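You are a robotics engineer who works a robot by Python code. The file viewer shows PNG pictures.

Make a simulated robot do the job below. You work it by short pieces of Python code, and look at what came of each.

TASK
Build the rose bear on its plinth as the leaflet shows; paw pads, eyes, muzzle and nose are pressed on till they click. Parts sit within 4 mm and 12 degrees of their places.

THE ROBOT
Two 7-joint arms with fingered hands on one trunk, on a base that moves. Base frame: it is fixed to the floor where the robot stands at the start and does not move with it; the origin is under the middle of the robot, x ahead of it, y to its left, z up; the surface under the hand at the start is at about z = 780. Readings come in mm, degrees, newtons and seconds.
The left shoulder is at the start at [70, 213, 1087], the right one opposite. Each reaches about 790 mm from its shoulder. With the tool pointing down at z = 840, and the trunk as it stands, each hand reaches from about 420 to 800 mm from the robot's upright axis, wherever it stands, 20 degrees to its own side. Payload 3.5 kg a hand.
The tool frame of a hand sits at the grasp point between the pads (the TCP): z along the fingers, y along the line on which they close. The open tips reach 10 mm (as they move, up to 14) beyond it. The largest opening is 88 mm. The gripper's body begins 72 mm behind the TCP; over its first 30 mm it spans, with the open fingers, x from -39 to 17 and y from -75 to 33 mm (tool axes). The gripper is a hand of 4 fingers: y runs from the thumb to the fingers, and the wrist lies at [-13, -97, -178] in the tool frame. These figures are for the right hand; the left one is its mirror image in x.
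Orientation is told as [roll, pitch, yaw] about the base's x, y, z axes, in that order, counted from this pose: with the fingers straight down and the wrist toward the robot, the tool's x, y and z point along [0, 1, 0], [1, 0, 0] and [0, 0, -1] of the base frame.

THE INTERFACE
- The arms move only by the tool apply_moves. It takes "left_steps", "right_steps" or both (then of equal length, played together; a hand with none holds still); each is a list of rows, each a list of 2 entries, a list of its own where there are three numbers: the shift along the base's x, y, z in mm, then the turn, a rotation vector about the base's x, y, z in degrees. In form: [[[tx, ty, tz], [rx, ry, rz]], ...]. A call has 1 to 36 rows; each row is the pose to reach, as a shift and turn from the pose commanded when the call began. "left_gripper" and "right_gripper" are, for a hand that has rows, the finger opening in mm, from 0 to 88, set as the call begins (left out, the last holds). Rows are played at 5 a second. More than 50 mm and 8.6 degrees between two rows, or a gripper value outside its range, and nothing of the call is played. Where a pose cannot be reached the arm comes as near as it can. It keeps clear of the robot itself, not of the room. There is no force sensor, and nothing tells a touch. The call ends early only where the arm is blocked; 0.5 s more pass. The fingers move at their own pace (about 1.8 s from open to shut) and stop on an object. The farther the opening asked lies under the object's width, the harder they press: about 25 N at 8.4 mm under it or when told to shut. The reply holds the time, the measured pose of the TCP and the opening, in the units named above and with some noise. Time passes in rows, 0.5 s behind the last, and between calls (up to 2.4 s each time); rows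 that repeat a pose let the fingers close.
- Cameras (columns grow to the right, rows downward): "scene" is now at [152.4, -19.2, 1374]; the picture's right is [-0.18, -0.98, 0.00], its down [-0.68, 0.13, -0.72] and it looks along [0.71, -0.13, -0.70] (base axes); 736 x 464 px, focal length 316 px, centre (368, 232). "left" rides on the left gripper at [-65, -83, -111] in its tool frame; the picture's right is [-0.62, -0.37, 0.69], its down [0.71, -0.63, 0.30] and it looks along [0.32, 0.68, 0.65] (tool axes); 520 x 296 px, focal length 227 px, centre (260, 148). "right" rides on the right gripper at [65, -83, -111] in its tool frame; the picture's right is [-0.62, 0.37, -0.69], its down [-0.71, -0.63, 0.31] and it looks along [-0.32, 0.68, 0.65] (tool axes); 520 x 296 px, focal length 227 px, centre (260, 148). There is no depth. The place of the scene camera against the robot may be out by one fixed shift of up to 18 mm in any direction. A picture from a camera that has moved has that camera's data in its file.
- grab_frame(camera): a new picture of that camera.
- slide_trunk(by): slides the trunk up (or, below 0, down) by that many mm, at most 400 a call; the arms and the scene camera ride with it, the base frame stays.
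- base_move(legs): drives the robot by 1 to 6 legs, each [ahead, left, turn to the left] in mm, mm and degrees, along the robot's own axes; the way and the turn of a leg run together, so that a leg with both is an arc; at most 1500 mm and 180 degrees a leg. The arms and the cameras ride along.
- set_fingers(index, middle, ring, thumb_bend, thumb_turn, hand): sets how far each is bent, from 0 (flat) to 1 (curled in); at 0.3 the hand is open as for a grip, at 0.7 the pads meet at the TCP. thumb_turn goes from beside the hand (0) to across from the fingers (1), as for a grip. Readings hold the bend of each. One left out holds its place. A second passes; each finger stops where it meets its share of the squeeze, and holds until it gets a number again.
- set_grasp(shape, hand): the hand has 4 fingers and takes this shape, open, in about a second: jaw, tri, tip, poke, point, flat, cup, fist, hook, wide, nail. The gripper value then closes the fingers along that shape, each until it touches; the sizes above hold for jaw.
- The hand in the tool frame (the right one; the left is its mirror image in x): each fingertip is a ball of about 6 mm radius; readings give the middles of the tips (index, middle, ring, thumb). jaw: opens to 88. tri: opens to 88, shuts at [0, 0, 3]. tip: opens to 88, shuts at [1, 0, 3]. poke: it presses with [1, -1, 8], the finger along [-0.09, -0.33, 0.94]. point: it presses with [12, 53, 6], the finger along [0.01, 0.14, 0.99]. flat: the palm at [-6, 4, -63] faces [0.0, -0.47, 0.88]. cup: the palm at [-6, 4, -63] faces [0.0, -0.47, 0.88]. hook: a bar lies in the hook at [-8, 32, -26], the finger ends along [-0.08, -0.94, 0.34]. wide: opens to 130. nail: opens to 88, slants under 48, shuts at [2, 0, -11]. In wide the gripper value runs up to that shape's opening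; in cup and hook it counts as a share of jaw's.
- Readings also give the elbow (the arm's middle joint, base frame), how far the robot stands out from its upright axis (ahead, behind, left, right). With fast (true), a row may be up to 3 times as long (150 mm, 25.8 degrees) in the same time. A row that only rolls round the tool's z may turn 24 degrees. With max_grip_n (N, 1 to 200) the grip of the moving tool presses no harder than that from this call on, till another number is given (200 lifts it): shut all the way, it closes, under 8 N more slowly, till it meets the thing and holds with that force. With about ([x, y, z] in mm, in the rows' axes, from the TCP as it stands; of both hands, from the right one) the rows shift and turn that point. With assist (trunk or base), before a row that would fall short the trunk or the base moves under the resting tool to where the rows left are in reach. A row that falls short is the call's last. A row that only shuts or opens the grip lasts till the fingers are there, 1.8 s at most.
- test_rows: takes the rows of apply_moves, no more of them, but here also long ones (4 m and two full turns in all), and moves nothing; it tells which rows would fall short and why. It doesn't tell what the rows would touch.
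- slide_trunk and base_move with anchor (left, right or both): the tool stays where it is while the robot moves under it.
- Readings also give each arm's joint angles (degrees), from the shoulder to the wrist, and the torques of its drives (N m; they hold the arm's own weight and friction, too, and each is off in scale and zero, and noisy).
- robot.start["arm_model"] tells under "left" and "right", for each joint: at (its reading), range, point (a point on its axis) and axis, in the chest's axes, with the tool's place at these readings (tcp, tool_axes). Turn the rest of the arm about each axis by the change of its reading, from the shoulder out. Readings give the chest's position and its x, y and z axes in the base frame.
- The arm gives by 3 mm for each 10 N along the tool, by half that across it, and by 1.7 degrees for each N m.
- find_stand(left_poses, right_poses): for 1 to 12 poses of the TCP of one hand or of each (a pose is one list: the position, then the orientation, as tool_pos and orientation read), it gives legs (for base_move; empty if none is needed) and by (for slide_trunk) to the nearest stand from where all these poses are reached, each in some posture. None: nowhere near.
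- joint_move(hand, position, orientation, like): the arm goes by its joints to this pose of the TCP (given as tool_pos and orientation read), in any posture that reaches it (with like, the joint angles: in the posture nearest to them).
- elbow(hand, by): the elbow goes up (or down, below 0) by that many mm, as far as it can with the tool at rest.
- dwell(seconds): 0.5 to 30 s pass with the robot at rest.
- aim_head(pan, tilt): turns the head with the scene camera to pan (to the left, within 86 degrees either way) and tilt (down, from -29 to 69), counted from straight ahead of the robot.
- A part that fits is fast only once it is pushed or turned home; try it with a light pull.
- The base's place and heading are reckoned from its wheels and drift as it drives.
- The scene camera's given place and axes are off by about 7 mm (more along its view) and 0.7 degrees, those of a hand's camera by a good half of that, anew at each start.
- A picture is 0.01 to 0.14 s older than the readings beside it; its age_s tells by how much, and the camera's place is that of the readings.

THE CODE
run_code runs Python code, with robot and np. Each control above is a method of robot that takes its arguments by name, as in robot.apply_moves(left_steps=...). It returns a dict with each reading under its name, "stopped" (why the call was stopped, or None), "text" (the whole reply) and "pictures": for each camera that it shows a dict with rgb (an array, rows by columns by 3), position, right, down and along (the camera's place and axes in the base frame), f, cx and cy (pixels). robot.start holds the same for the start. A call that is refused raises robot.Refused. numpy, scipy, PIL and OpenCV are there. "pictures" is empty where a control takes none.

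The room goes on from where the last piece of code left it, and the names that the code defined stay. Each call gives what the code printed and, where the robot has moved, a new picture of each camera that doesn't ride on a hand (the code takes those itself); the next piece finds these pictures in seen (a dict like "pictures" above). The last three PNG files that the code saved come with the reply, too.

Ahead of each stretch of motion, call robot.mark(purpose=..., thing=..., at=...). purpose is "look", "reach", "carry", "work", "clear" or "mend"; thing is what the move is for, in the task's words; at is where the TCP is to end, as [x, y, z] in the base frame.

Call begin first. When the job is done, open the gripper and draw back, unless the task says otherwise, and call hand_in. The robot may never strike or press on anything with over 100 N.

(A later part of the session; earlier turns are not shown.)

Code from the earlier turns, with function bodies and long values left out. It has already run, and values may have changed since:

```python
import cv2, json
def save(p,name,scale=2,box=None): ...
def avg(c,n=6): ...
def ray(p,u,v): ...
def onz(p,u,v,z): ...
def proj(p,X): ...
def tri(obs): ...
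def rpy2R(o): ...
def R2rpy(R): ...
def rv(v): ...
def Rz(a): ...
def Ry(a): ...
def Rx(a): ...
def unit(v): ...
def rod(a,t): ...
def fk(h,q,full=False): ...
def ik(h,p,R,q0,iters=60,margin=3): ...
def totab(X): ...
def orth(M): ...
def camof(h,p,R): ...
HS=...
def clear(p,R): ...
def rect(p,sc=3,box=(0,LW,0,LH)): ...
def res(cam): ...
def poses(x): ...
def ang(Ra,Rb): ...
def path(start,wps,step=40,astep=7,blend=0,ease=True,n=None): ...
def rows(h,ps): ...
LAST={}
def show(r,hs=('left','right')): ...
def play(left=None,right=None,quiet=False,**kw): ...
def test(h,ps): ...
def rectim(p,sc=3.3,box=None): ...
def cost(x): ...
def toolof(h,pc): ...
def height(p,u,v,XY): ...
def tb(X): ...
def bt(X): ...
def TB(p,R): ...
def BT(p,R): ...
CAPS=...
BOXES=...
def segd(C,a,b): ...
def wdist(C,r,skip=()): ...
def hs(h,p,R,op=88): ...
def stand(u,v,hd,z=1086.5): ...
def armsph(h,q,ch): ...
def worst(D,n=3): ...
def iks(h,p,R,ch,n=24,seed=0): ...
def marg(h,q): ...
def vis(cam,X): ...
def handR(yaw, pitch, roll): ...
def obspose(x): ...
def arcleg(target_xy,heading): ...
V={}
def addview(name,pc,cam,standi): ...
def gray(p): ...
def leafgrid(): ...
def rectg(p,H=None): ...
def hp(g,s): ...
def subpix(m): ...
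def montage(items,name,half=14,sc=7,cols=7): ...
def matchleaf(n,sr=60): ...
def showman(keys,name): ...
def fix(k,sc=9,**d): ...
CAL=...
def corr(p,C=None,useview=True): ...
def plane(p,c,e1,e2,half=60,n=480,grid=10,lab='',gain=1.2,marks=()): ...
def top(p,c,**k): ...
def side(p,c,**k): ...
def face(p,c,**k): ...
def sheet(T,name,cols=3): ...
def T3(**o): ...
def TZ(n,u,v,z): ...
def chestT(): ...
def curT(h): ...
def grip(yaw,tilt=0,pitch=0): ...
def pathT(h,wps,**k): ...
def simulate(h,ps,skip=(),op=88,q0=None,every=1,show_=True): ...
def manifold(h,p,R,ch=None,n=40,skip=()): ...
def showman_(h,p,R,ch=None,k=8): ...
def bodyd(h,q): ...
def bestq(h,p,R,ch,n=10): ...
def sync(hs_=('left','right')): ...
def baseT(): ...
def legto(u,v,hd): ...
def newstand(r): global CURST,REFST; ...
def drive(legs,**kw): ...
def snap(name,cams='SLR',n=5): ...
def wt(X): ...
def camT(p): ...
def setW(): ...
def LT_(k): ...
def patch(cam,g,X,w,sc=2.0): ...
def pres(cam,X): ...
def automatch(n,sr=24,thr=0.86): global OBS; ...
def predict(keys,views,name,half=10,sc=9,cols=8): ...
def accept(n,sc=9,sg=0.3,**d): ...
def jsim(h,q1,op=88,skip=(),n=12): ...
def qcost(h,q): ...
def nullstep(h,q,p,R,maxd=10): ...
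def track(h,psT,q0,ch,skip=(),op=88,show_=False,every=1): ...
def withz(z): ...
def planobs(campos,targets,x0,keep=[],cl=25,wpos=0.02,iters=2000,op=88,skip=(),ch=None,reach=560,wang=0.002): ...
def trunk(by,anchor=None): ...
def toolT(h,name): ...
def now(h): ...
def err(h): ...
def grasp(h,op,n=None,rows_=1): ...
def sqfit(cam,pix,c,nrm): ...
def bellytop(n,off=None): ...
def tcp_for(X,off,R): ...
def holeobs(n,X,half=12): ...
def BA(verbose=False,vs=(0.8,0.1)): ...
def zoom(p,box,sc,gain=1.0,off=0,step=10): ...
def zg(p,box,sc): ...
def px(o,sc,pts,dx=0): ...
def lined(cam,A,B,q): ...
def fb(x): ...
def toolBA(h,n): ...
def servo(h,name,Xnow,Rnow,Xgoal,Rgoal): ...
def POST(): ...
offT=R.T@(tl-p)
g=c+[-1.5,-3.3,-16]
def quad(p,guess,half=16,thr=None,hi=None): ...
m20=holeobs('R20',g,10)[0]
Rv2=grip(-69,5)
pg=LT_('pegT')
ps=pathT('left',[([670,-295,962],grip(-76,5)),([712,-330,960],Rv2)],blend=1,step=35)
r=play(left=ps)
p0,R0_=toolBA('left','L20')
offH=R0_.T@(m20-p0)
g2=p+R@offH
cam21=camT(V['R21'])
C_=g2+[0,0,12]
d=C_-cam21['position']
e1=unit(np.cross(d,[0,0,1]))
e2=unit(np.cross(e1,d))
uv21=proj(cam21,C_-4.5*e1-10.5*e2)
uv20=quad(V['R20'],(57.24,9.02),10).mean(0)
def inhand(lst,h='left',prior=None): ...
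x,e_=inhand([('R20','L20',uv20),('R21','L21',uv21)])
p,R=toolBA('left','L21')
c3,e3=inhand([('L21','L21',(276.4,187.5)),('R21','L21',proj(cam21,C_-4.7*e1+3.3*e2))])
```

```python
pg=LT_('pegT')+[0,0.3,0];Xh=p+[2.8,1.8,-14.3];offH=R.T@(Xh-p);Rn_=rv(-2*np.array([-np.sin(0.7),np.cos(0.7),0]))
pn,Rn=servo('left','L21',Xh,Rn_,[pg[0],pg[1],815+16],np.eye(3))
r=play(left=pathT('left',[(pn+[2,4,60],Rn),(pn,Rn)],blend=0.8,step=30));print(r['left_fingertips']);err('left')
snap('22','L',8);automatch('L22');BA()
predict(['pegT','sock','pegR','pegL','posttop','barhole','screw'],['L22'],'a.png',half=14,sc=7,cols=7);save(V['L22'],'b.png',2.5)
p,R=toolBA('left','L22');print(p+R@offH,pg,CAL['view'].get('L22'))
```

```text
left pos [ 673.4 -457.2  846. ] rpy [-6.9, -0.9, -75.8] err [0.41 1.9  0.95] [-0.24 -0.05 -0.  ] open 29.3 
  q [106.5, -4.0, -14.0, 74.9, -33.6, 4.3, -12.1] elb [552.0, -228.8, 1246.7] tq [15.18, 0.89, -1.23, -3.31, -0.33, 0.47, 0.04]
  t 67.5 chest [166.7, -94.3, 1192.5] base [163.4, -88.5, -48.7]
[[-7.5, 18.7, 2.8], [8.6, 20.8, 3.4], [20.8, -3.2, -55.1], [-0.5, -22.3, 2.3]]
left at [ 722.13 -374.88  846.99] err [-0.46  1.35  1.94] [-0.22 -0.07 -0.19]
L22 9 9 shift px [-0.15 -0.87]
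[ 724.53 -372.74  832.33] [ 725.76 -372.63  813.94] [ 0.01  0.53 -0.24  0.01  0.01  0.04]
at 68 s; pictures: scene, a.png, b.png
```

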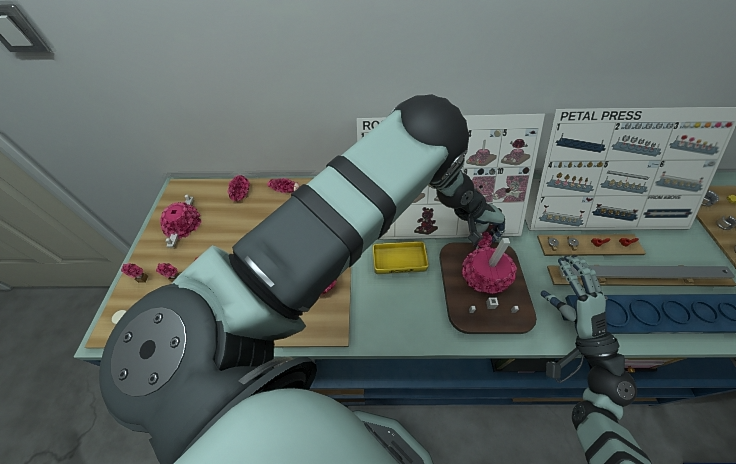

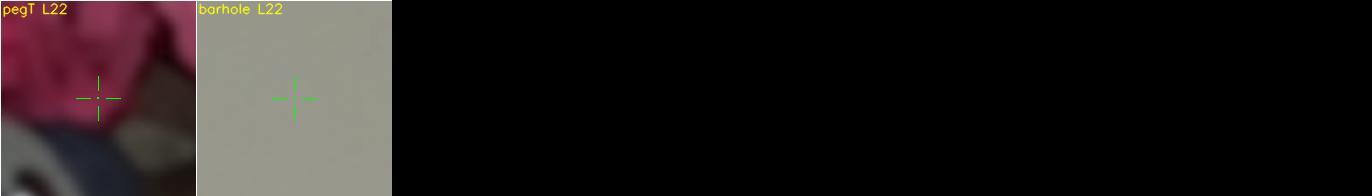

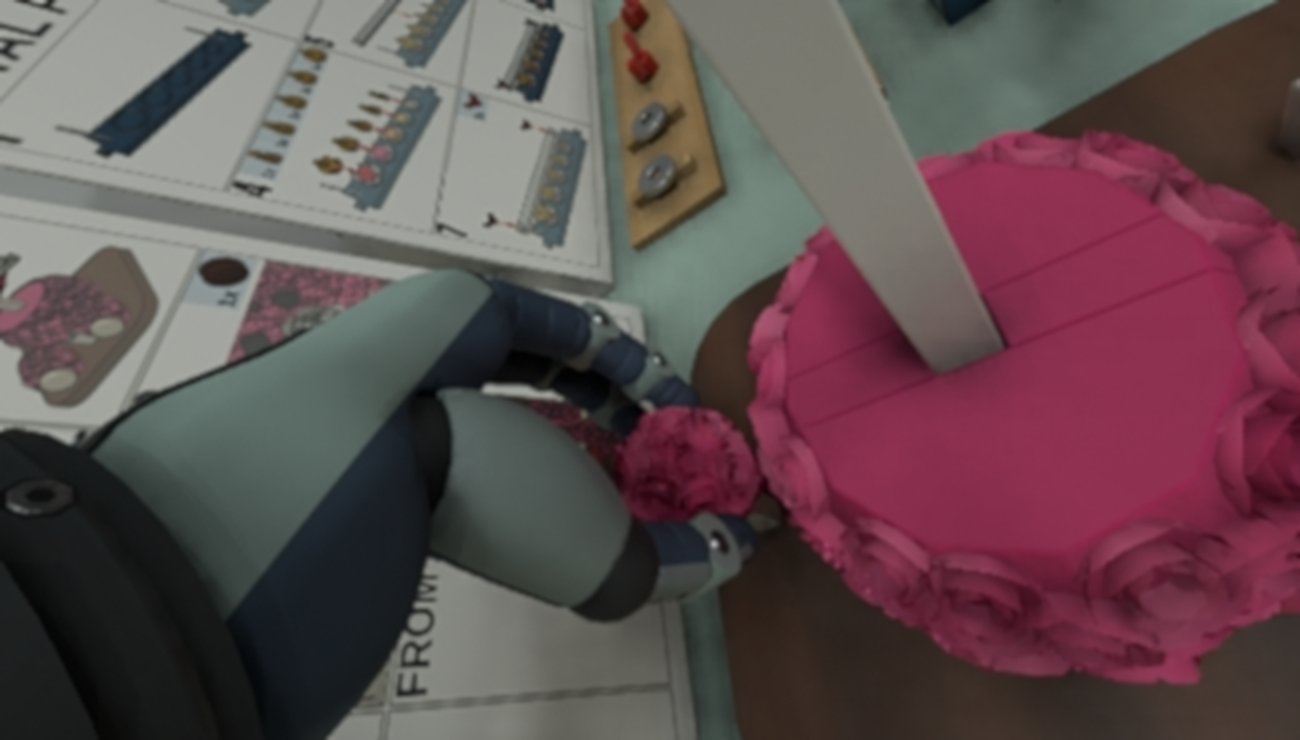

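```python
def boxl(c,hw,z0,z1,R=np.eye(3)):
    q=np.array([[1,1],[1,-1],[-1,-1],[-1,1]])*hw;L=[]
    for i in range(4):
        a,b=q[i],q[(i+1)%4]
        L+=[([*a,z0],[*b,z0]),([*a,z1],[*b,z1]),([*a,z0],[*a,z1])]
    return [(np.asarray(c)+R@a,np.asarray(c)+R@b) for a,b in L]
def overlay(n,lines,X,half=30,sc=8,gain=1.3,col=(0,255,0)):
    cam=camT(V[n]);u,v=proj(cam,X);box=(u-half,v-half,u+half,v+half);t=zoom(V[n],box,sc,gain).copy();o=t.copy()
    for a,b in lines:
        A=((proj(cam,a)-box[:2])*sc-0.5)*16;B=((proj(cam,b)-box[:2])*sc-0.5)*16
        cv2.line(o,tuple(A.astype(int)),tuple(B.astype(int)),col,1,cv2.LINE_AA,4)
    t=cv2.addWeighted(t,0.45,o,0.55,0);cv2.putText(t,n,(3,15),cv2.FONT_HERSHEY_SIMPLEX,0.55,(255,255,0),1,cv2.LINE_AA);return t
po_=POST();Lp=boxl([pg[0],pg[1],0],3.85,797.5,813)+boxl([po_[0],po_[1],0],5.9,860,950)
sheet([overlay('L22',Lp,[pg[0],pg[1],803],20,15,2.5),overlay('L22',Lp,[po_[0],po_[1],868],40,7.5),overlay('L21',Lp,[pg[0],pg[1],803],20,15,2),overlay('L21',Lp,[po_[0],po_[1],900],50,6)],'a.png',2)
```

```text
at 68 s; pictures: a.png
```

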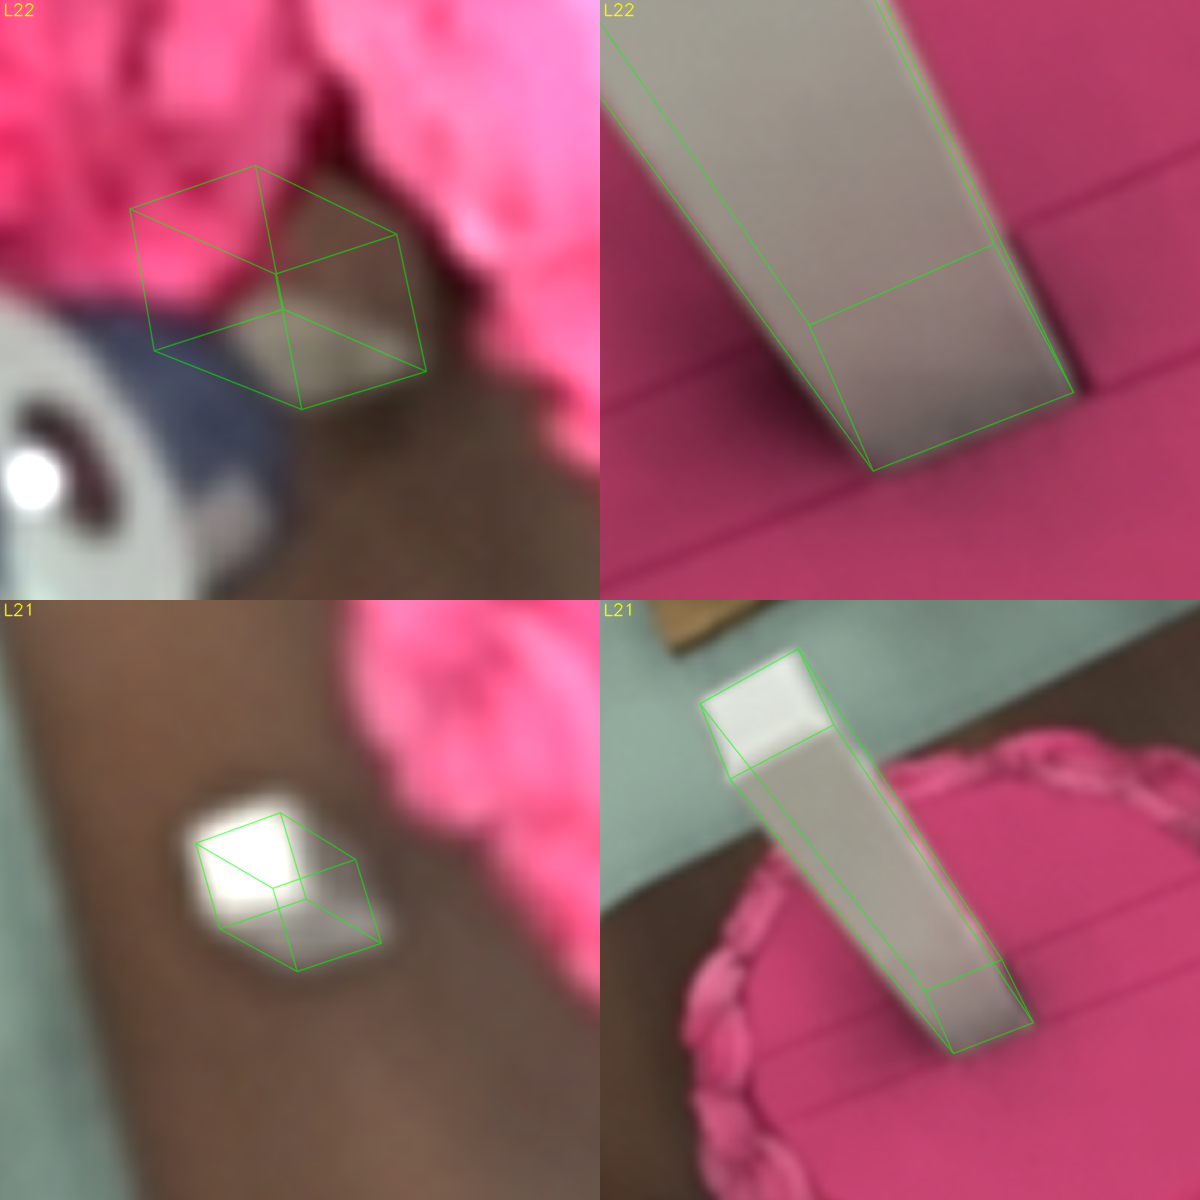

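```python
def slip(ref,uv,w=14,sr=14,cam='left',pc=None):
    a=gray(V[ref]);b=gray(pc or avg(cam,3));u,v=int(round(uv[0])),int(round(uv[1]))
    f=lambda g:(lambda l:l-cv2.GaussianBlur(l,(0,0),6))(np.log(g+15))
    d,mx=subpix(cv2.matchTemplate(f(b)[v-w-sr:v+w+sr+1,u-w-sr:u+w+sr+1],f(a)[v-w:v+w+1,u-w:u+w+1],cv2.TM_CCOEFF_NORMED))
    d=None if d is None else d-sr;print('slip px',d,round(mx,2));return 99 if d is None else np.linalg.norm(d)
Xh=p+R@offH;pc,Rc=curT('left');pc=pc+[pg[0]-Xh[0],pg[1]-Xh[1],0];dz=Xh[2]
robot.mark(purpose="carry",thing="tail",at=tb(pc-[0,0,dz-797]).round().tolist())
r=play(left=[TB(pc+[0,0,z-dz],Rc) for z in(825,819,815,812,809)],quiet=True);e=err('left');s=slip('L22',(276,186))
if s<1.5 and e[2]<3.6:
    r=play(left=[TB(pc+[0,0,z-dz],Rc) for z in(804,799.5,796)],quiet=True);e=err('left');s=slip('L22',(276,186))
print(r['left_fingertips']);snap('23','L');save(V['L23'],'b.png',2.5)
```

```text
left at [ 723.28 -374.07  826.97] err [-0.55  2.    5.24] [-0.35 -0.1  -0.2 ]
slip px [-0.84  0.15] 0.74
[[-6.9, 18.9, 2.9], [7.7, 20.0, 2.4], [20.8, -3.2, -55.1], [-1.7, -21.7, 1.9]]
at 69 s; pictures: scene, b.png
```

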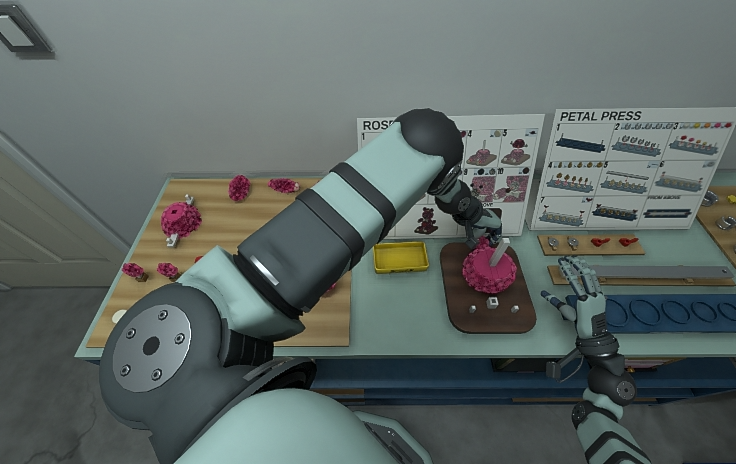

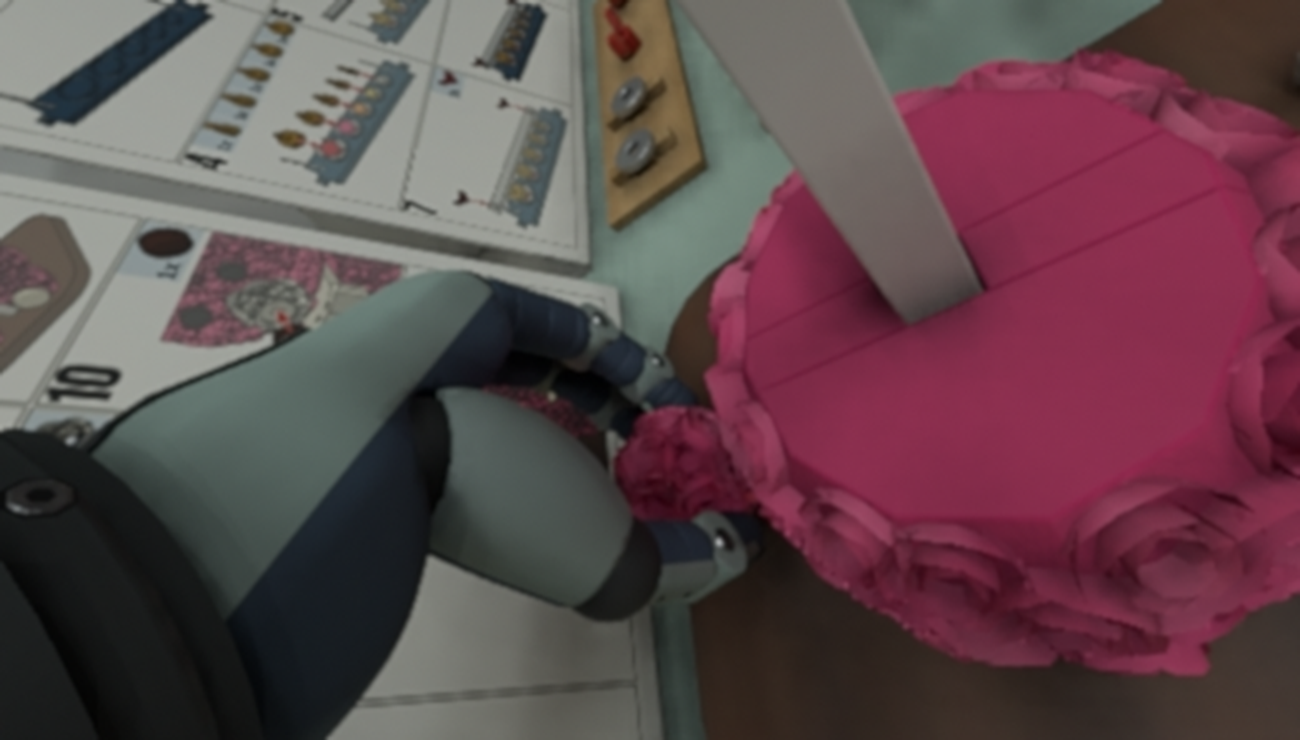

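```python
def about(pose,X,D): return np.asarray(X)+D@(pose[0]-X),D@pose[1]
c0=curT('left');Xc=c0[0]+c0[1]@offH
print(LAST['left_joint torques'])
robot.mark(purpose="work",thing="tail",at=tb(c0[0]-[0,0,12]).round().tolist())
r=play(left=[TB(*about(c0,Xc,Rz(a))) for a in(3,6)],quiet=True);e=err('left');s=slip('L22',(270,186),w=10);print(r['left_joint torques'])
if e[2]>3.6:
    r=play(left=[TB(*about(c0,Xc,Rz(a))) for a in(1,-3,-6)],quiet=True);e=err('left');s=slip('L22',(270,186),w=10);print(r['left_joint torques'])
print(r['left_fingertips']);snap('24','L');save(V['L24'],'b.png',6,(220,130,340,240));save(V['L22'],'a.png',6,(220,130,340,240))
```

```text
[12.68, 0.7, -1.09, -2.77, 0.23, 0.1, 0.02]
left at [ 722.77 -373.26  826.78] err [-1.23  3.06  5.05] [-0.35 -0.2  -0.28]
slip px [-2.26  2.31] 0.75
[12.37, 0.78, -1.48, -2.85, 0.41, 0.39, 0.03]
left at [ 723.81 -374.22  822.38] err [0.13 1.6  0.65] [-0.06  0.2  -0.13]
slip px [-1.29  1.77] 0.78
[15.88, 0.95, -1.44, -3.86, -0.39, 0.35, 0.03]
[[-5.7, 20.4, 3.6], [7.0, 21.2, 2.6], [20.8, -3.2, -55.1], [0.0, -21.7, 1.5]]
at 70 s; pictures: scene, b.png, a.png
```

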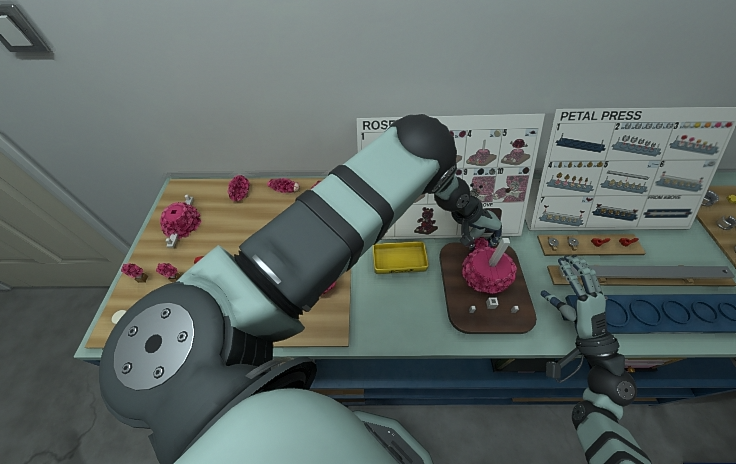

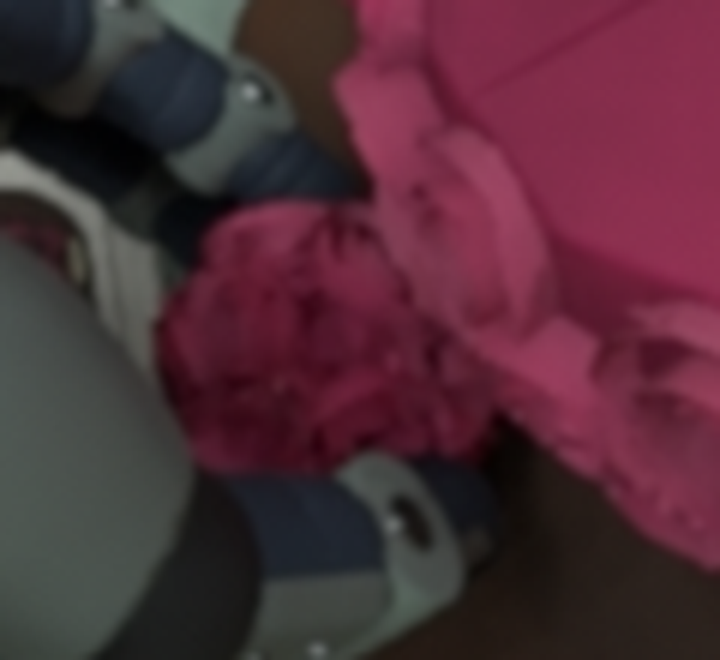

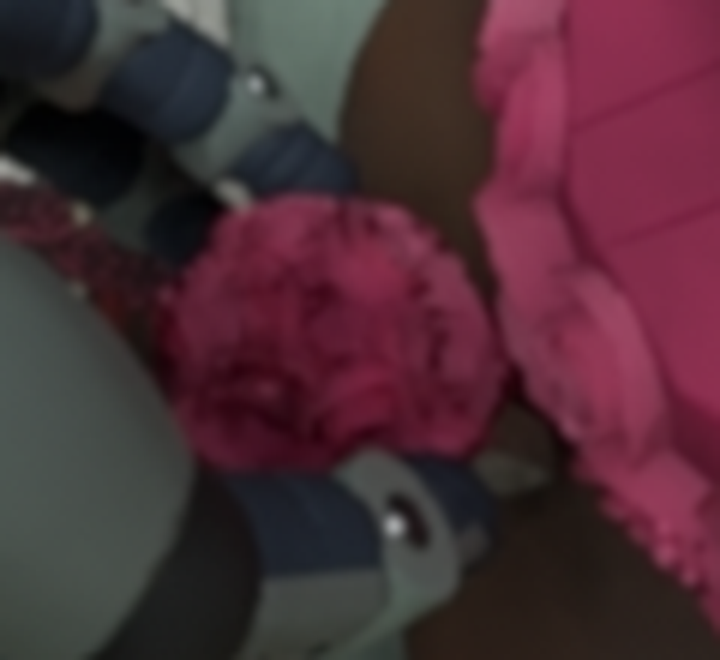

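```python
c1=about(c0,Xc,Rz(-5))
r=play(left=[TB(c1[0]-[0,0,d],c1[1]) for d in(4,9,13.5)],quiet=True);e=err('left');s=slip('L24',(270,186),w=10);print(r['left_joint torques'])
```

```text
left at [ 723.75 -374.45  811.75] err [0.06 1.41 3.52] [ 0.03  0.22 -0.05]
slip px [-1.3  -0.66] 0.79
[14.01, 1.39, -1.6, -3.32, 0.43, 0.32, 0.02]
at 71 s; pictures: scene
```

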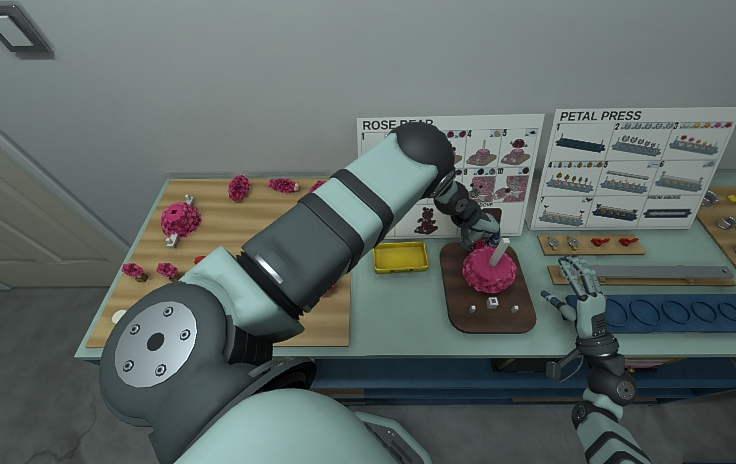

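```python
CAPS['tail']=([726,-373,813],[726,-373,814],19)
lc=np.array([907,39,809.]);la=np.array([922,269,809.])
sheet([top(V[n],lc,half=60,gain=1.4) for n in('L7','L9','S7')]+[top(V[n],la,half=60,gain=1.4) for n in('S7','S17','S5')],'a.png')
def facepix(n,c,half,xy,N=480):
    cam=camT(V[n]);d=np.asarray(c,float)-cam['position'];e1=unit(np.cross(d,[0,0,1]));e2=unit(np.cross(e1,d));k=2*half/N
    return proj(cam,c+(xy[0]-N/2)*k*e1-(xy[1]-N/2)*k*e2)
sheet([face(V[n],lc,half=55,gain=1.6) for n in('L7','L9','R0','S4','S7','S6')],'b.png')
```

```text
at 71 s; pictures: a.png, b.png
```

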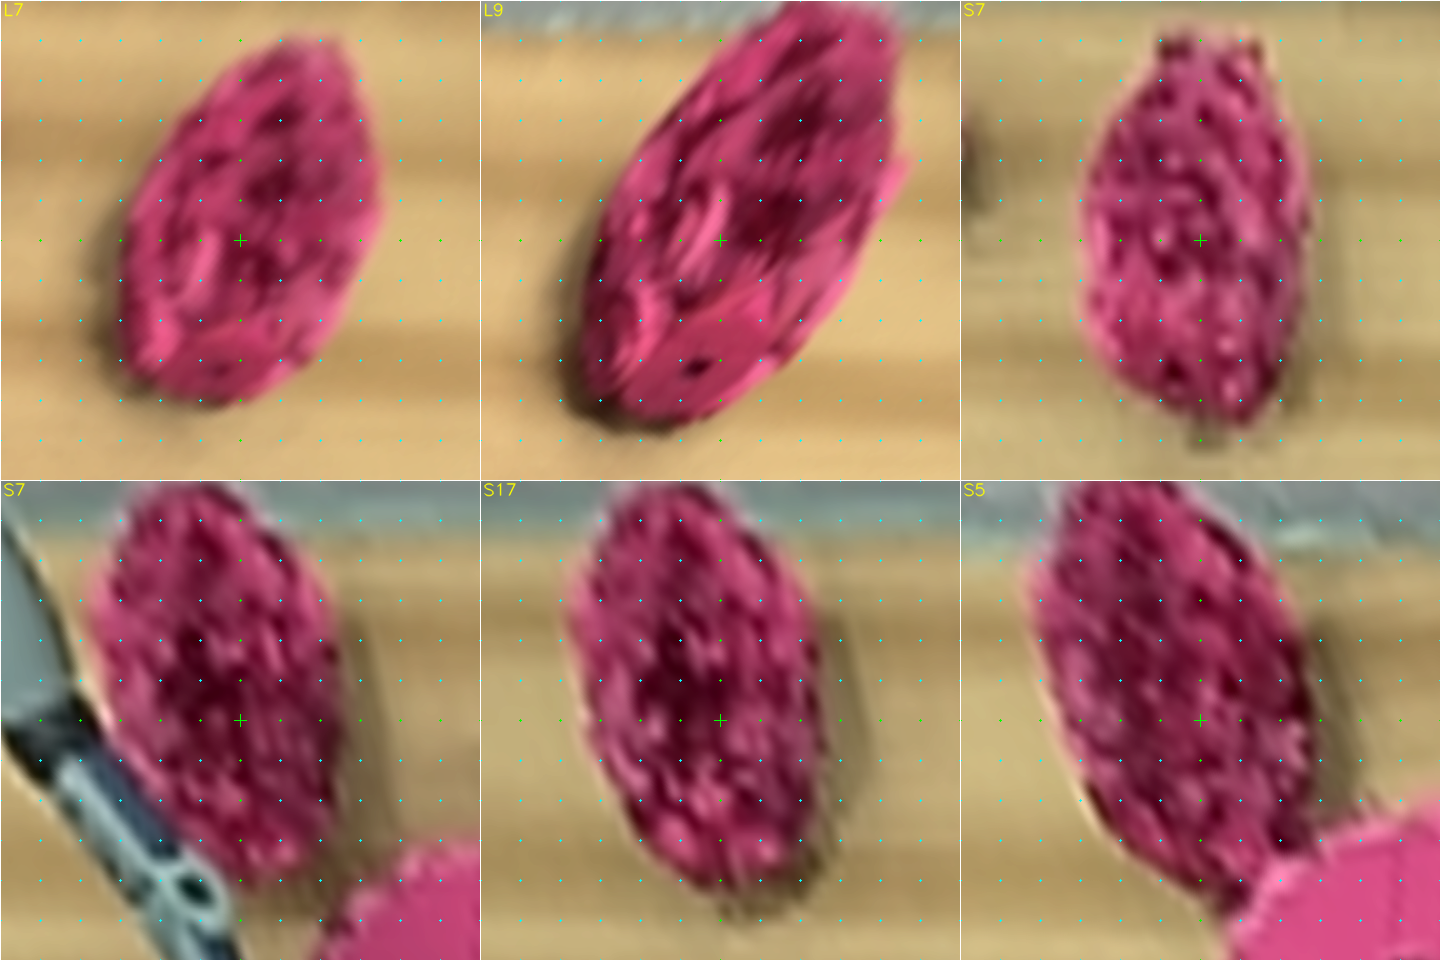

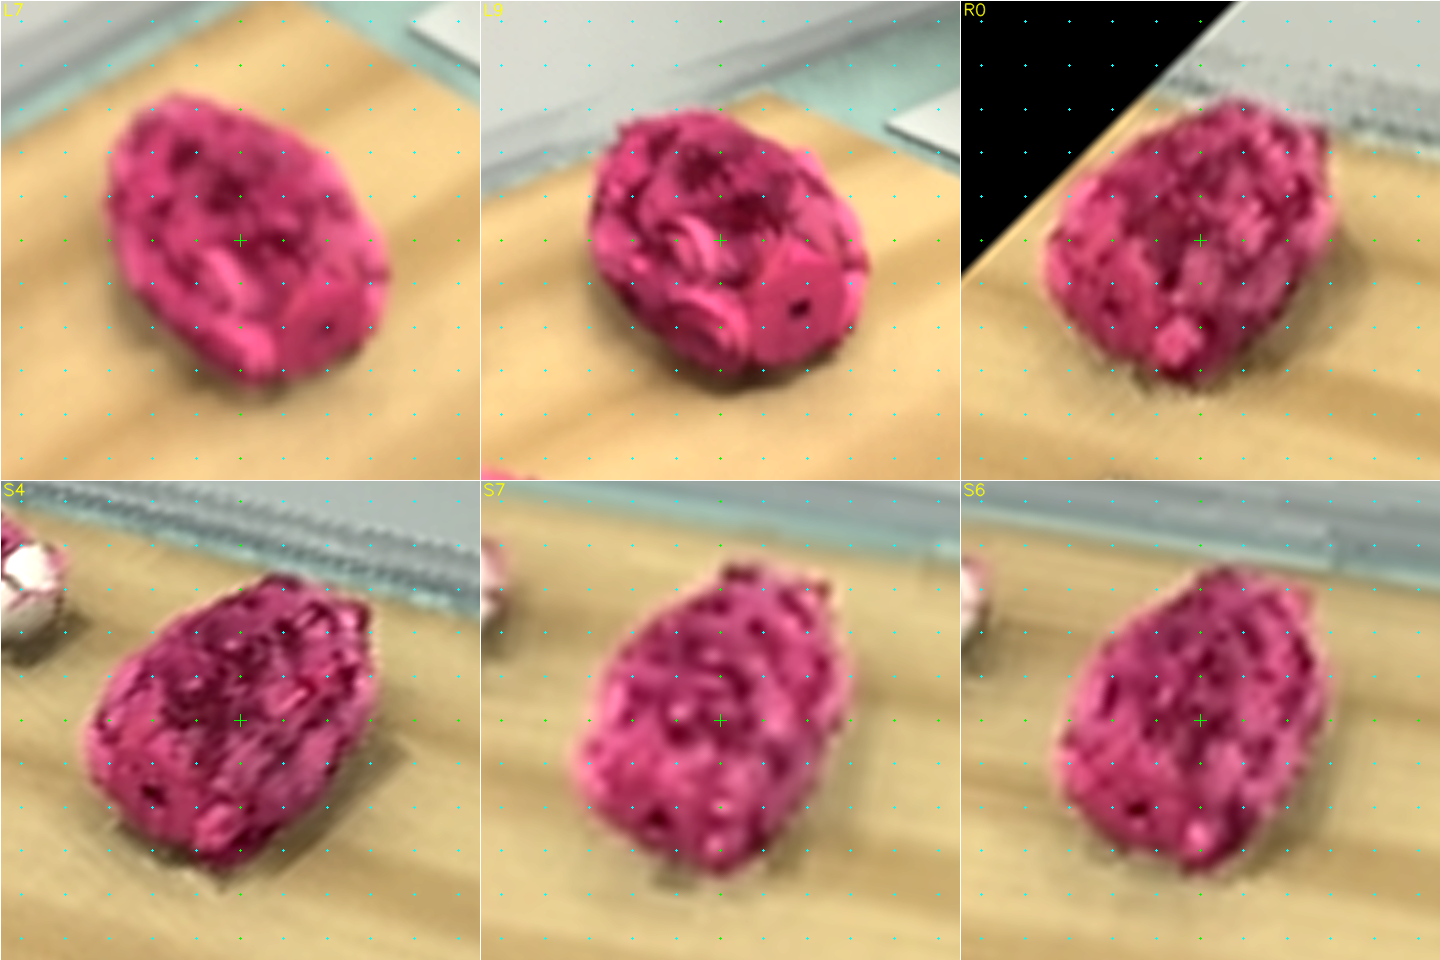

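```python
o={n:tuple(facepix(n,lc,55,xy)) for n,xy in dict(L7=(325,327),L9=(320,307),R0=(152,308),S4=(153,316),S7=(176,339),S6=(177,329)).items()}
hC,e_=T3(**o);print(hC,e_)
cC,e_=T3(**{n:tuple(facepix(n,lc,55,xy)) for n,xy in dict(L7=(245,238),L9=(247,250),R0=(230,242),S4=(232,242),S7=(233,239),S6=(234,240)).items()});print(cC,e_)
cA,e_=T3(S7=(239.3,187.3),S5=(253.6,141),S0=(267,189.5),S6=(225.5,159.5),L0=(241,85));print(cA,e_)
sheet([face(V[n],cA,half=55,gain=1.6) for n in('S7','S5','S0','S6','L0','L11')],'b.png')
ch=chestT()
for z in(1190,1130):
  for nm,p,g in [('C',[900,41,812],(-95,-15)),('C',[900,41,812],(-95,-25)),('Cpl',[558,-328,822],(-90,-15)),('Cpl',[558,-328,822],(-90,-25)),('A',[933,270,812],(90,10)),('A',[933,270,812],(90,15)),('Apl',[558,-419,822],(-90,10)),('Apl',[558,-419,822],(-90,15))]:
    R=grip(*g);p=np.array(p,float);m,q=bestq('left',p,R,withz(z));print(z,nm,g,round(m),None if q is None else q.round(),worst(wdist(*hs('left',p,R,64),('legA','legC')),4))
```

```text
[873.54  45.5  810.16] [[-0.1, 0.7], [0.6, 0.4], [0.1, 0.1], [-0.2, -0.3], [0.1, -0.2], [-0.1, -0.1]]
[904.55  39.93 810.14] [[-0.2, 1.0], [-0.5, -1.9], [0.3, 0.0], [-0.1, -0.1], [0.1, 0.3], [0.0, 0.2]]
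[927.18 271.57 812.4 ] [[0.0, 0.3], [0.5, 0.4], [-0.1, -0.5], [-0.3, -0.1], [-0.1, 0.1]]
1190 C (-95, -15) 34 [  86.   70.   41.   52.   -2.  -46. -124.] [('table', 12), ('armB', 33), ('bow', 43), ('shelf', 56)]
1190 C (-95, -25) 45 [  95.   74.   29.   63.  -12.  -33. -127.] [('table', 11), ('armB', 33), ('bow', 39), ('shelf', 55)]
1190 Cpl (-90, -15) 31 [ 65.  38.  90. 113.  41.  46. -95.] [('belly', 10), ('plinth', 11), ('table', 22), ('post', 52)]
1190 Cpl (-90, -25) 29 [ 69.  35.  81. 115.  38.  57. -95.] [('plinth', 10), ('belly', 12), ('table', 21), ('post', 53)]
1190 A (90, 10) 10 [ 77.  49.  -1.  28.  32. -36.  66.] [('table', 10), ('wall', 21), ('armB', 35), ('shelf', 54)]
1190 A (90, 15) 20 [ 85.  51.   2.  38.  35. -23.  65.] [('table', 9), ('wall', 32), ('armB', 35), ('shelf', 53)]
1190 Apl (-90, 10) 47 [ 80.  24.  75.  83.  31.   4. -80.] [('post', 4), ('plinth', 9), ('belly', 18), ('table', 20)]
1190 Apl (-90, 15) 48 [ 79.  25.  76.  80.  31.  -2. -79.] [('post', -6), ('plinth', 8), ('belly', 11), ('table', 19)]
1130 C (-95, -15) 43 [ 117.   68.    6.   61.  -13.  -45. -112.] [('table', 12), ('armB', 33), ('bow', 43), ('shelf', 56)]
1130 C (-95, -25) 42 [ 128.   70.   -7.   71.  -18.  -32. -118.] [('table', 11), ('armB', 33), ('bow', 39), ('shelf', 55)]
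1130 Cpl (-90, -15) 25 [ 76.  38.  91. 119.  57.  42. -78.] [('belly', 10), ('plinth', 11), ('table', 22), ('post', 52)]
1130 Cpl (-90, -25) 23 [ 80.  32.  83. 121.  61.  53. -71.] [('plinth', 10), ('belly', 12), ('table', 21), ('post', 53)]
1130 A (90, 10) 25 [ 98.  50. -10.  43.  37. -31.  60.] [('table', 10), ('wall', 21), ('armB', 35), ('shelf', 54)]
1130 A (90, 15) 32 [104.  52.  -8.  50.  39. -20.  61.] [('table', 9), ('wall', 32), ('armB', 35), ('shelf', 53)]
1130 Apl (-90, 10) 44 [ 84.  27.  81.  89.  40.   4. -76.] [('post', 4), ('plinth', 9), ('belly', 18), ('table', 20)]
1130 Apl (-90, 15) 45 [ 83.  27.  82.  86.  39.  -1. -76.] [('post', -6), ('plinth', 8), ('belly', 11), ('table', 19)]
at 71 s; pictures: b.png
```

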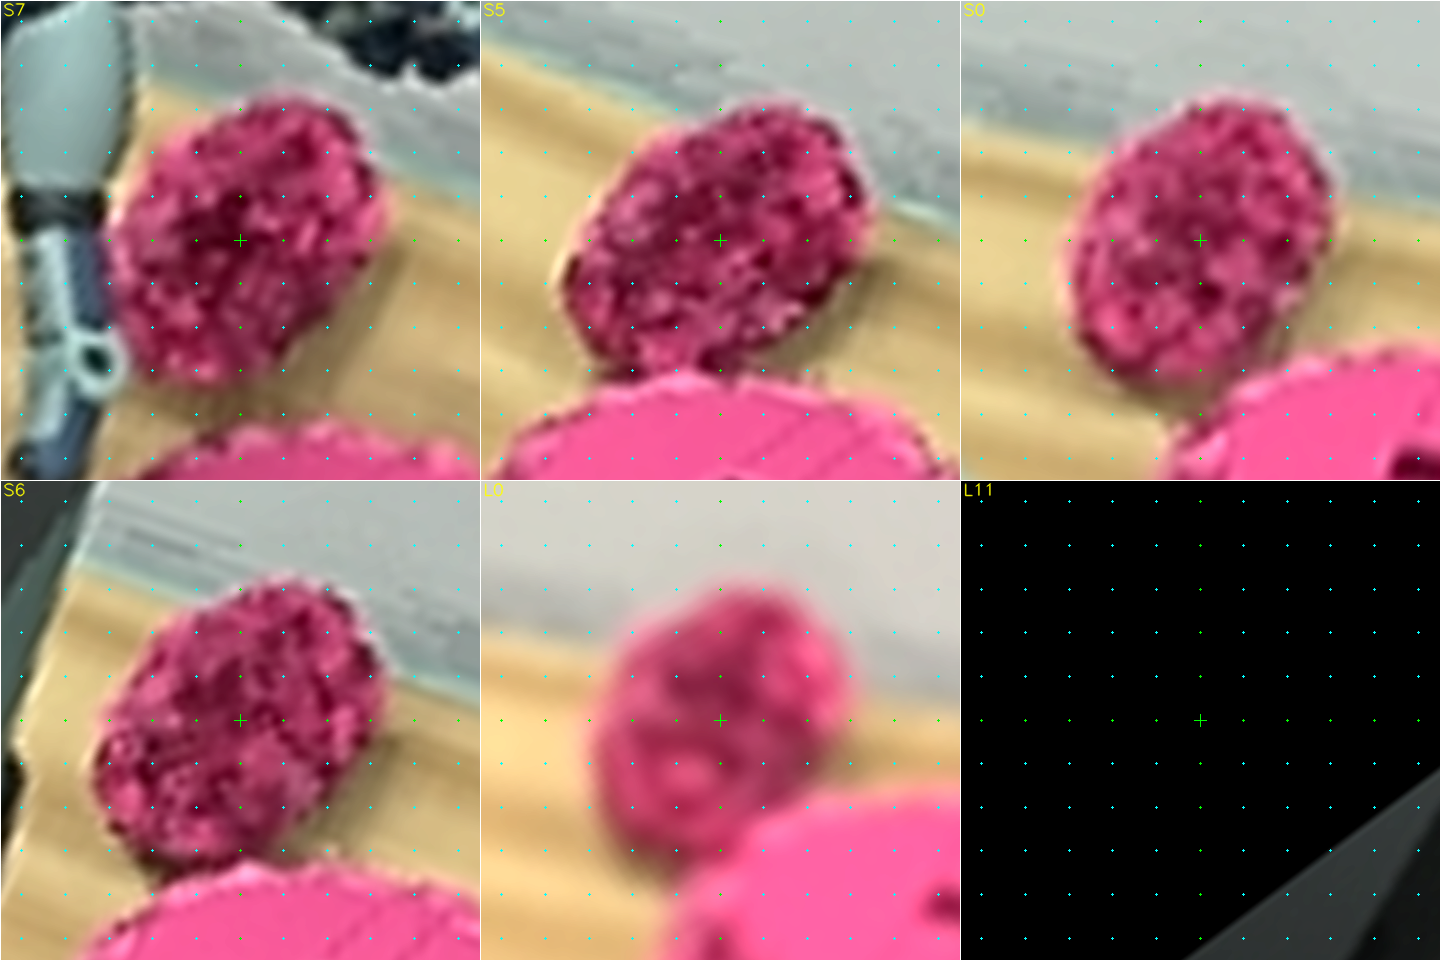

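```python
print('wall',TZ('S7',330,176.3,785),TZ('L7',400,68,785))
robot.mark(purpose="clear",thing="tail",at=tb(curT('left')[0]+[0,0,120]).round().tolist())
pc,Rc=curT('left')
r=play(left=[TB(pc+[0,0,2],Rc),TB(pc+[0,0,3],Rc)],left_gripper=48,quiet=True);print(r['left_opening'])
RA=grip(90,13);pA=cA+[9,0,0];pA[2]=810.5;pA=pA-RA@[0,0,3]
ps=pathT('left',[(pc+[6,5,90],Rc),([735,-220,965],grip(-45,8)),([790,60,975],grip(30,10)),(pA+[-25,-5,95],RA)],blend=1.2,astep=7.6)
print(len(ps),test('left',ps+[TB(pA,RA)]))
print(track('left',[BT(*q) for q in ps],LAST['left_joint angles'],chestT(),op=60,show_=True,every=3,skip=('tail',))[1])
```

```text
wall [1000.3   20.7  785. ] [1001.77 -153.93  785.  ]
34.5
26 every row is in reach
left fingertips at the last pose, as now bent (base frame): [[972.0, 188.0, 813.0], [959.0, 189.0, 809.0], [929.0, 160.0, 862.0], [959.0, 132.0, 813.0]]
0 [ 725. -373.  832.] [103.   3.  -5.  70. -29.  -3. -23.] 0.0 [('belly', 14), ('plinth', 20)] [('post', 88)] 188
3 [ 731. -321.  917.] [120.  28.  21.  93.   3.  -3. -42.] 0.0 [('belly', 66), ('leaflet', 70)] [('leaflet', 159)] 223
6 [ 737. -221.  958.] [123.  59.  46. 112.  39.  13. -42.] 0.1 [('leaflet', 80), ('tray', 136)] [('leaflet', 204)] 259
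9 [ 752. -135.  968.] [135.  72.  39. 122.  53.  24. -25.] 0.0 [('leaflet', 73), ('head', 146)] [('head', 218)] 265
12 [768. -52. 971.] [146.  82.  34. 125.  72.  30.  -8.] 0.0 [('leaflet', 74), ('head', 115)] [('head', 211)] 267
15 [786.  31. 973.] [167.  47. -19. 126.  40.  23.  19.] 0.0 [('head', 112), ('leaflet', 135)] [('head', 211)] 233
18 [819. 110. 959.] [146.  27. -36. 117.  17.  13.  45.] 0.0 [('head', 140), ('legC', 142)] [('head', 207)] 202
21 [864. 186. 934.] [123.  22. -49.  99.   1.  -2.  74.] 0.0 [('legA', 95), ('armB', 123)] [('wall', 197)] 221
24 [905. 258. 911.] [113.  35. -45.  73.   7. -23.  87.] 0.0 [('wall', 59), ('legA', 62)] [('wall', 128)] 246
25 [911. 267. 908.] [111.  37. -44.  68.   7. -26.  88.] 0.0 [('wall', 50), ('legA', 62)] [('wall', 119)] 249
[ -0.   1.  14.  88. 188.]
at 72 s; pictures: scene
```

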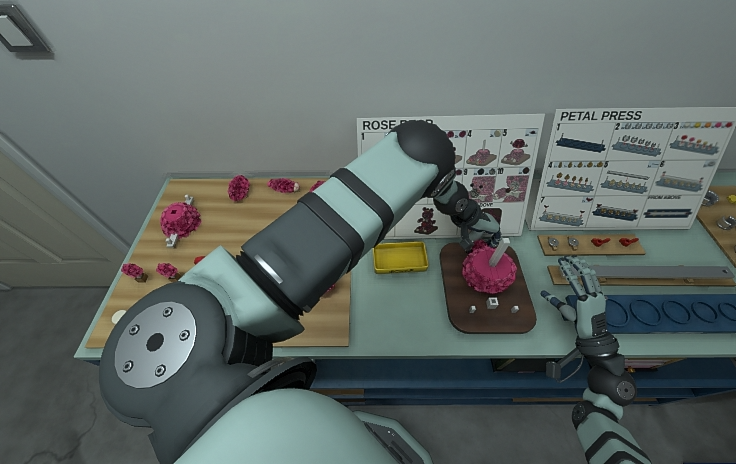

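```python
montage([('S0',V['S0'],80,39),('L0',V['L0'],45,97),('R1',V['R1'],227,136),('S7',V['S7'],24,26)],'a.png',half=36,sc=5,cols=4)
print(T3(S0=(78,39),L0=(41.5,99.5),R1=(226.5,134)))
```

```text
(array([ 994.59,  622.4 , 1196.18]), [[0.5, 0.3], [-0.4, 0.7], [0.3, 0.2]])
at 72 s; pictures: a.png
```

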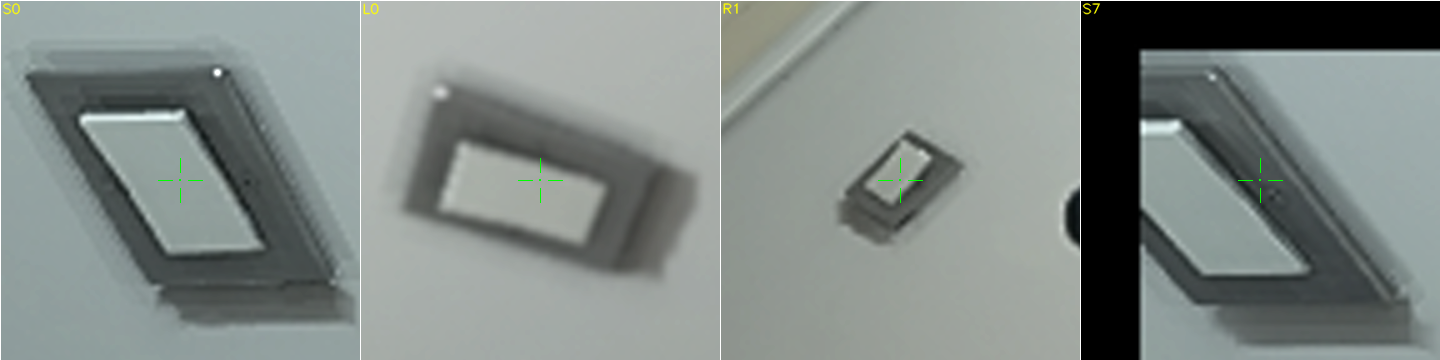

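```python
BOXES['wall']=([1005,-1600,0],[1100,900,2500]);HS[14]=[68,-90,-118,20]
RA=grip(90,16);pA=cA+[9,0,0];pA[2]=810.5;pA=pA-RA@[0,0,3]
ps=pathT('left',[(pc+[6,5,90],Rc),([735,-220,965],grip(-45,8)),([790,60,975],grip(30,10)),(pA+[-25,-5,80],RA)],blend=1.2,astep=7.6)
robot.mark(purpose="reach",thing="leg",at=tb(pA).round().tolist())
r=play(left=ps,left_gripper=66);err('left')
snap('25','LS');automatch('S25');BA();save(V['L25'],'a.png',2.5)
sheet([top(V['L25'],[cA[0],cA[1],810],half=60,gain=1.4),top(V['S25'],[cA[0],cA[1],810],half=60,gain=1.4),face(V['S25'],[726,-373,813],half=50,gain=1.4)],'b.png')
```

```text
left pos [937.2 159.1 894.7] rpy [-16.1, -0.2, 83.4] err [1.57 2.23 1.32] [ 0.19 -0.12  0.21] open 65.6 
  q [111.2, 38.1, -40.5, 70.7, 11.4, -20.4, 87.6] elb [658.7, -34.3, 1251.0] tq [10.37, -5.3, -3.53, -3.32, 0.9, 0.28, 0.09]
  t 78.7 chest [167.8, -93.3, 1192.0] base [163.4, -88.5, -48.7]
left at [911.87 267.95 895.82] err [1.51 1.38 2.43] [ 0.18 -0.04  0.02]
S25 214 214 shift px [ 0.13 -0.24]
at 79 s; pictures: scene, a.png, b.png
```

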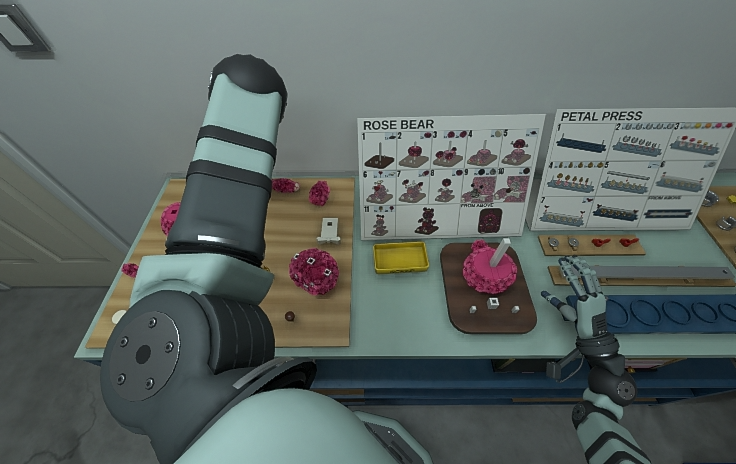

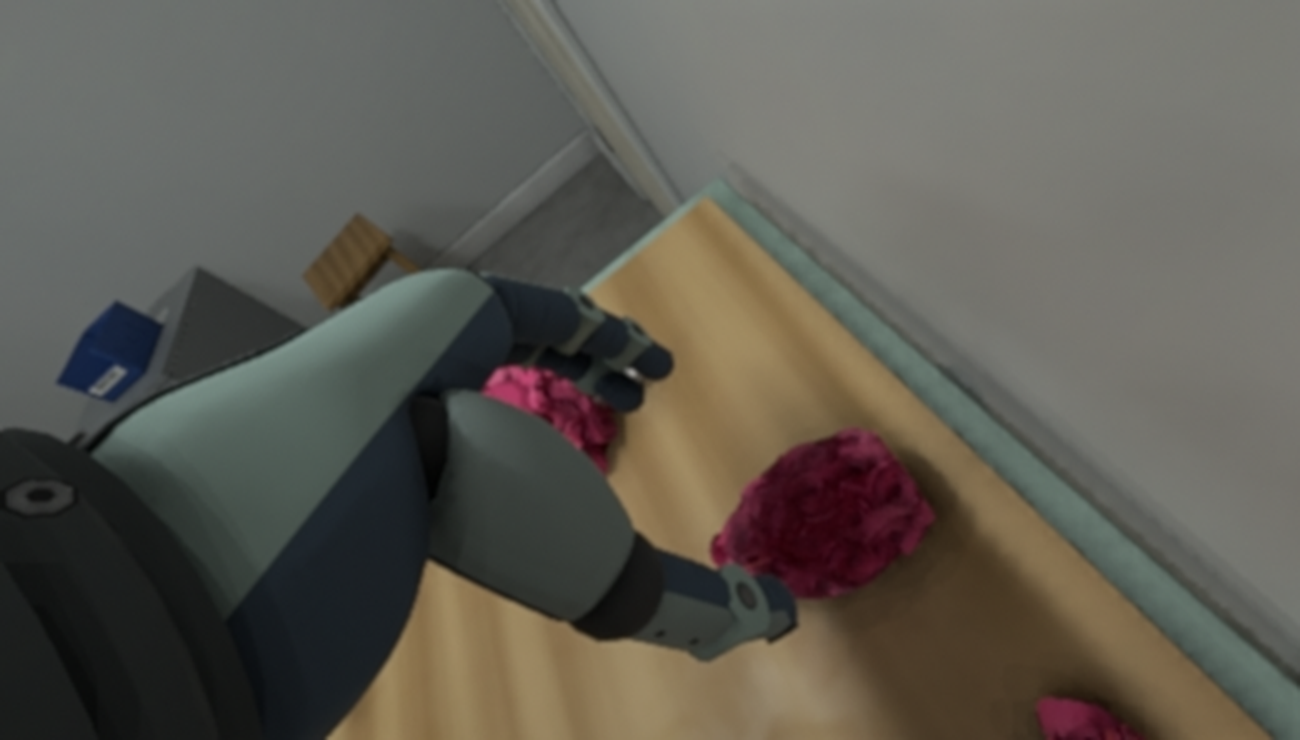

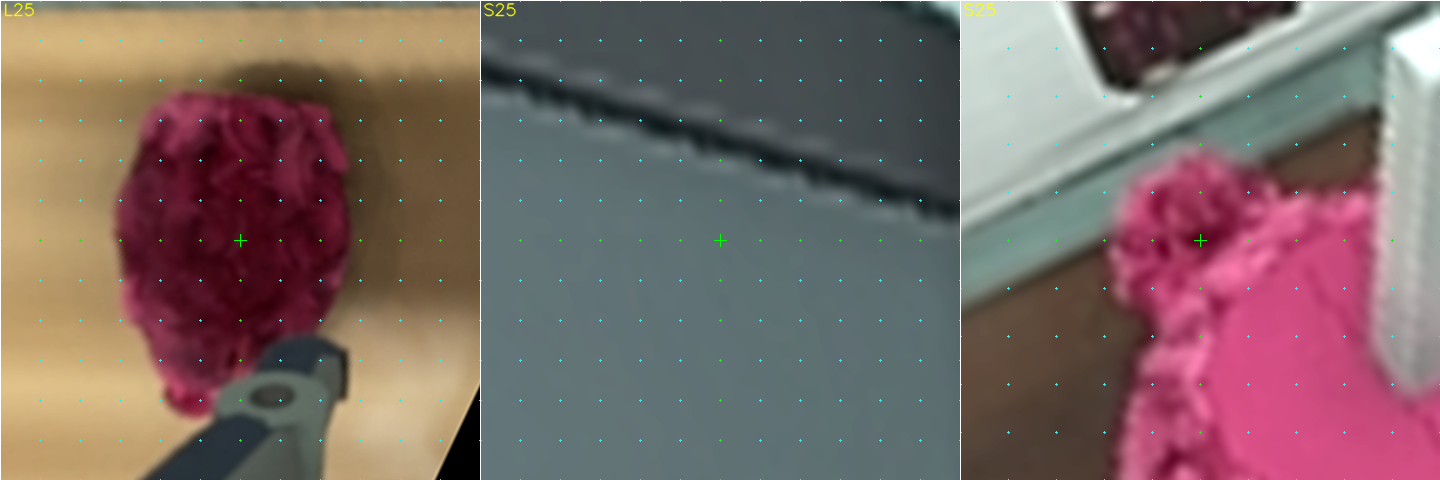

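```python
RA=grip(85,16);pA=np.array([938,272.5,811.])-RA@[0,0,3];e=np.array([1.3,1.4,2.2])
print(worst(wdist(*hs('left',pA,RA,72),('legA',))))
r=play(left=pathT('left',[(pA+[-7,0,40]-e,RA),(pA-e,RA)],step=22,blend=0.8),left_gripper=70);err('left')
snap('26','L')
r=grasp('left',20,20,2);err('left');snap('27','L')
sheet([face(V['L26'],[930,273,810],half=55,gain=1.6,n=640),face(V['L27'],[930,273,810],half=55,gain=1.6,n=640)],'a.png',2)
```

```text
[('table', 11), ('wall', 23), ('armB', 34)]
left pos [962.2 160.5 813. ] rpy [-15.8, -0.3, 78.4] err [0.7  2.1  1.32] [0.33 0.13 0.21] open 69.5 
  q [88.7, 44.1, -27.9, 50.2, 8.5, -21.8, 89.0] elb [665.9, -12.5, 1164.0] tq [9.59, 0.91, -2.87, -3.92, 0.77, 0.34, 0.11]
  t 80.3 chest [167.8, -93.3, 1192.0] base [163.4, -88.5, -48.7]
left at [935.48 272.88 812.81] err [-0.4   1.71  1.13] [0.21 0.25 0.18]
open 39.2 tips [[-8.4, 26.0, 2.7], [6.8, 28.1, 3.2], [20.6, -6.3, -52.1], [-0.1, -29.2, 3.0]] bend [0.52, 0.5, 0.99, 0.55, 1.0] t 82.0
left at [935.66 272.8  813.11] err [-0.21  1.62  1.43] [0.16 0.2  0.13]
at 82 s; pictures: scene, a.png
```

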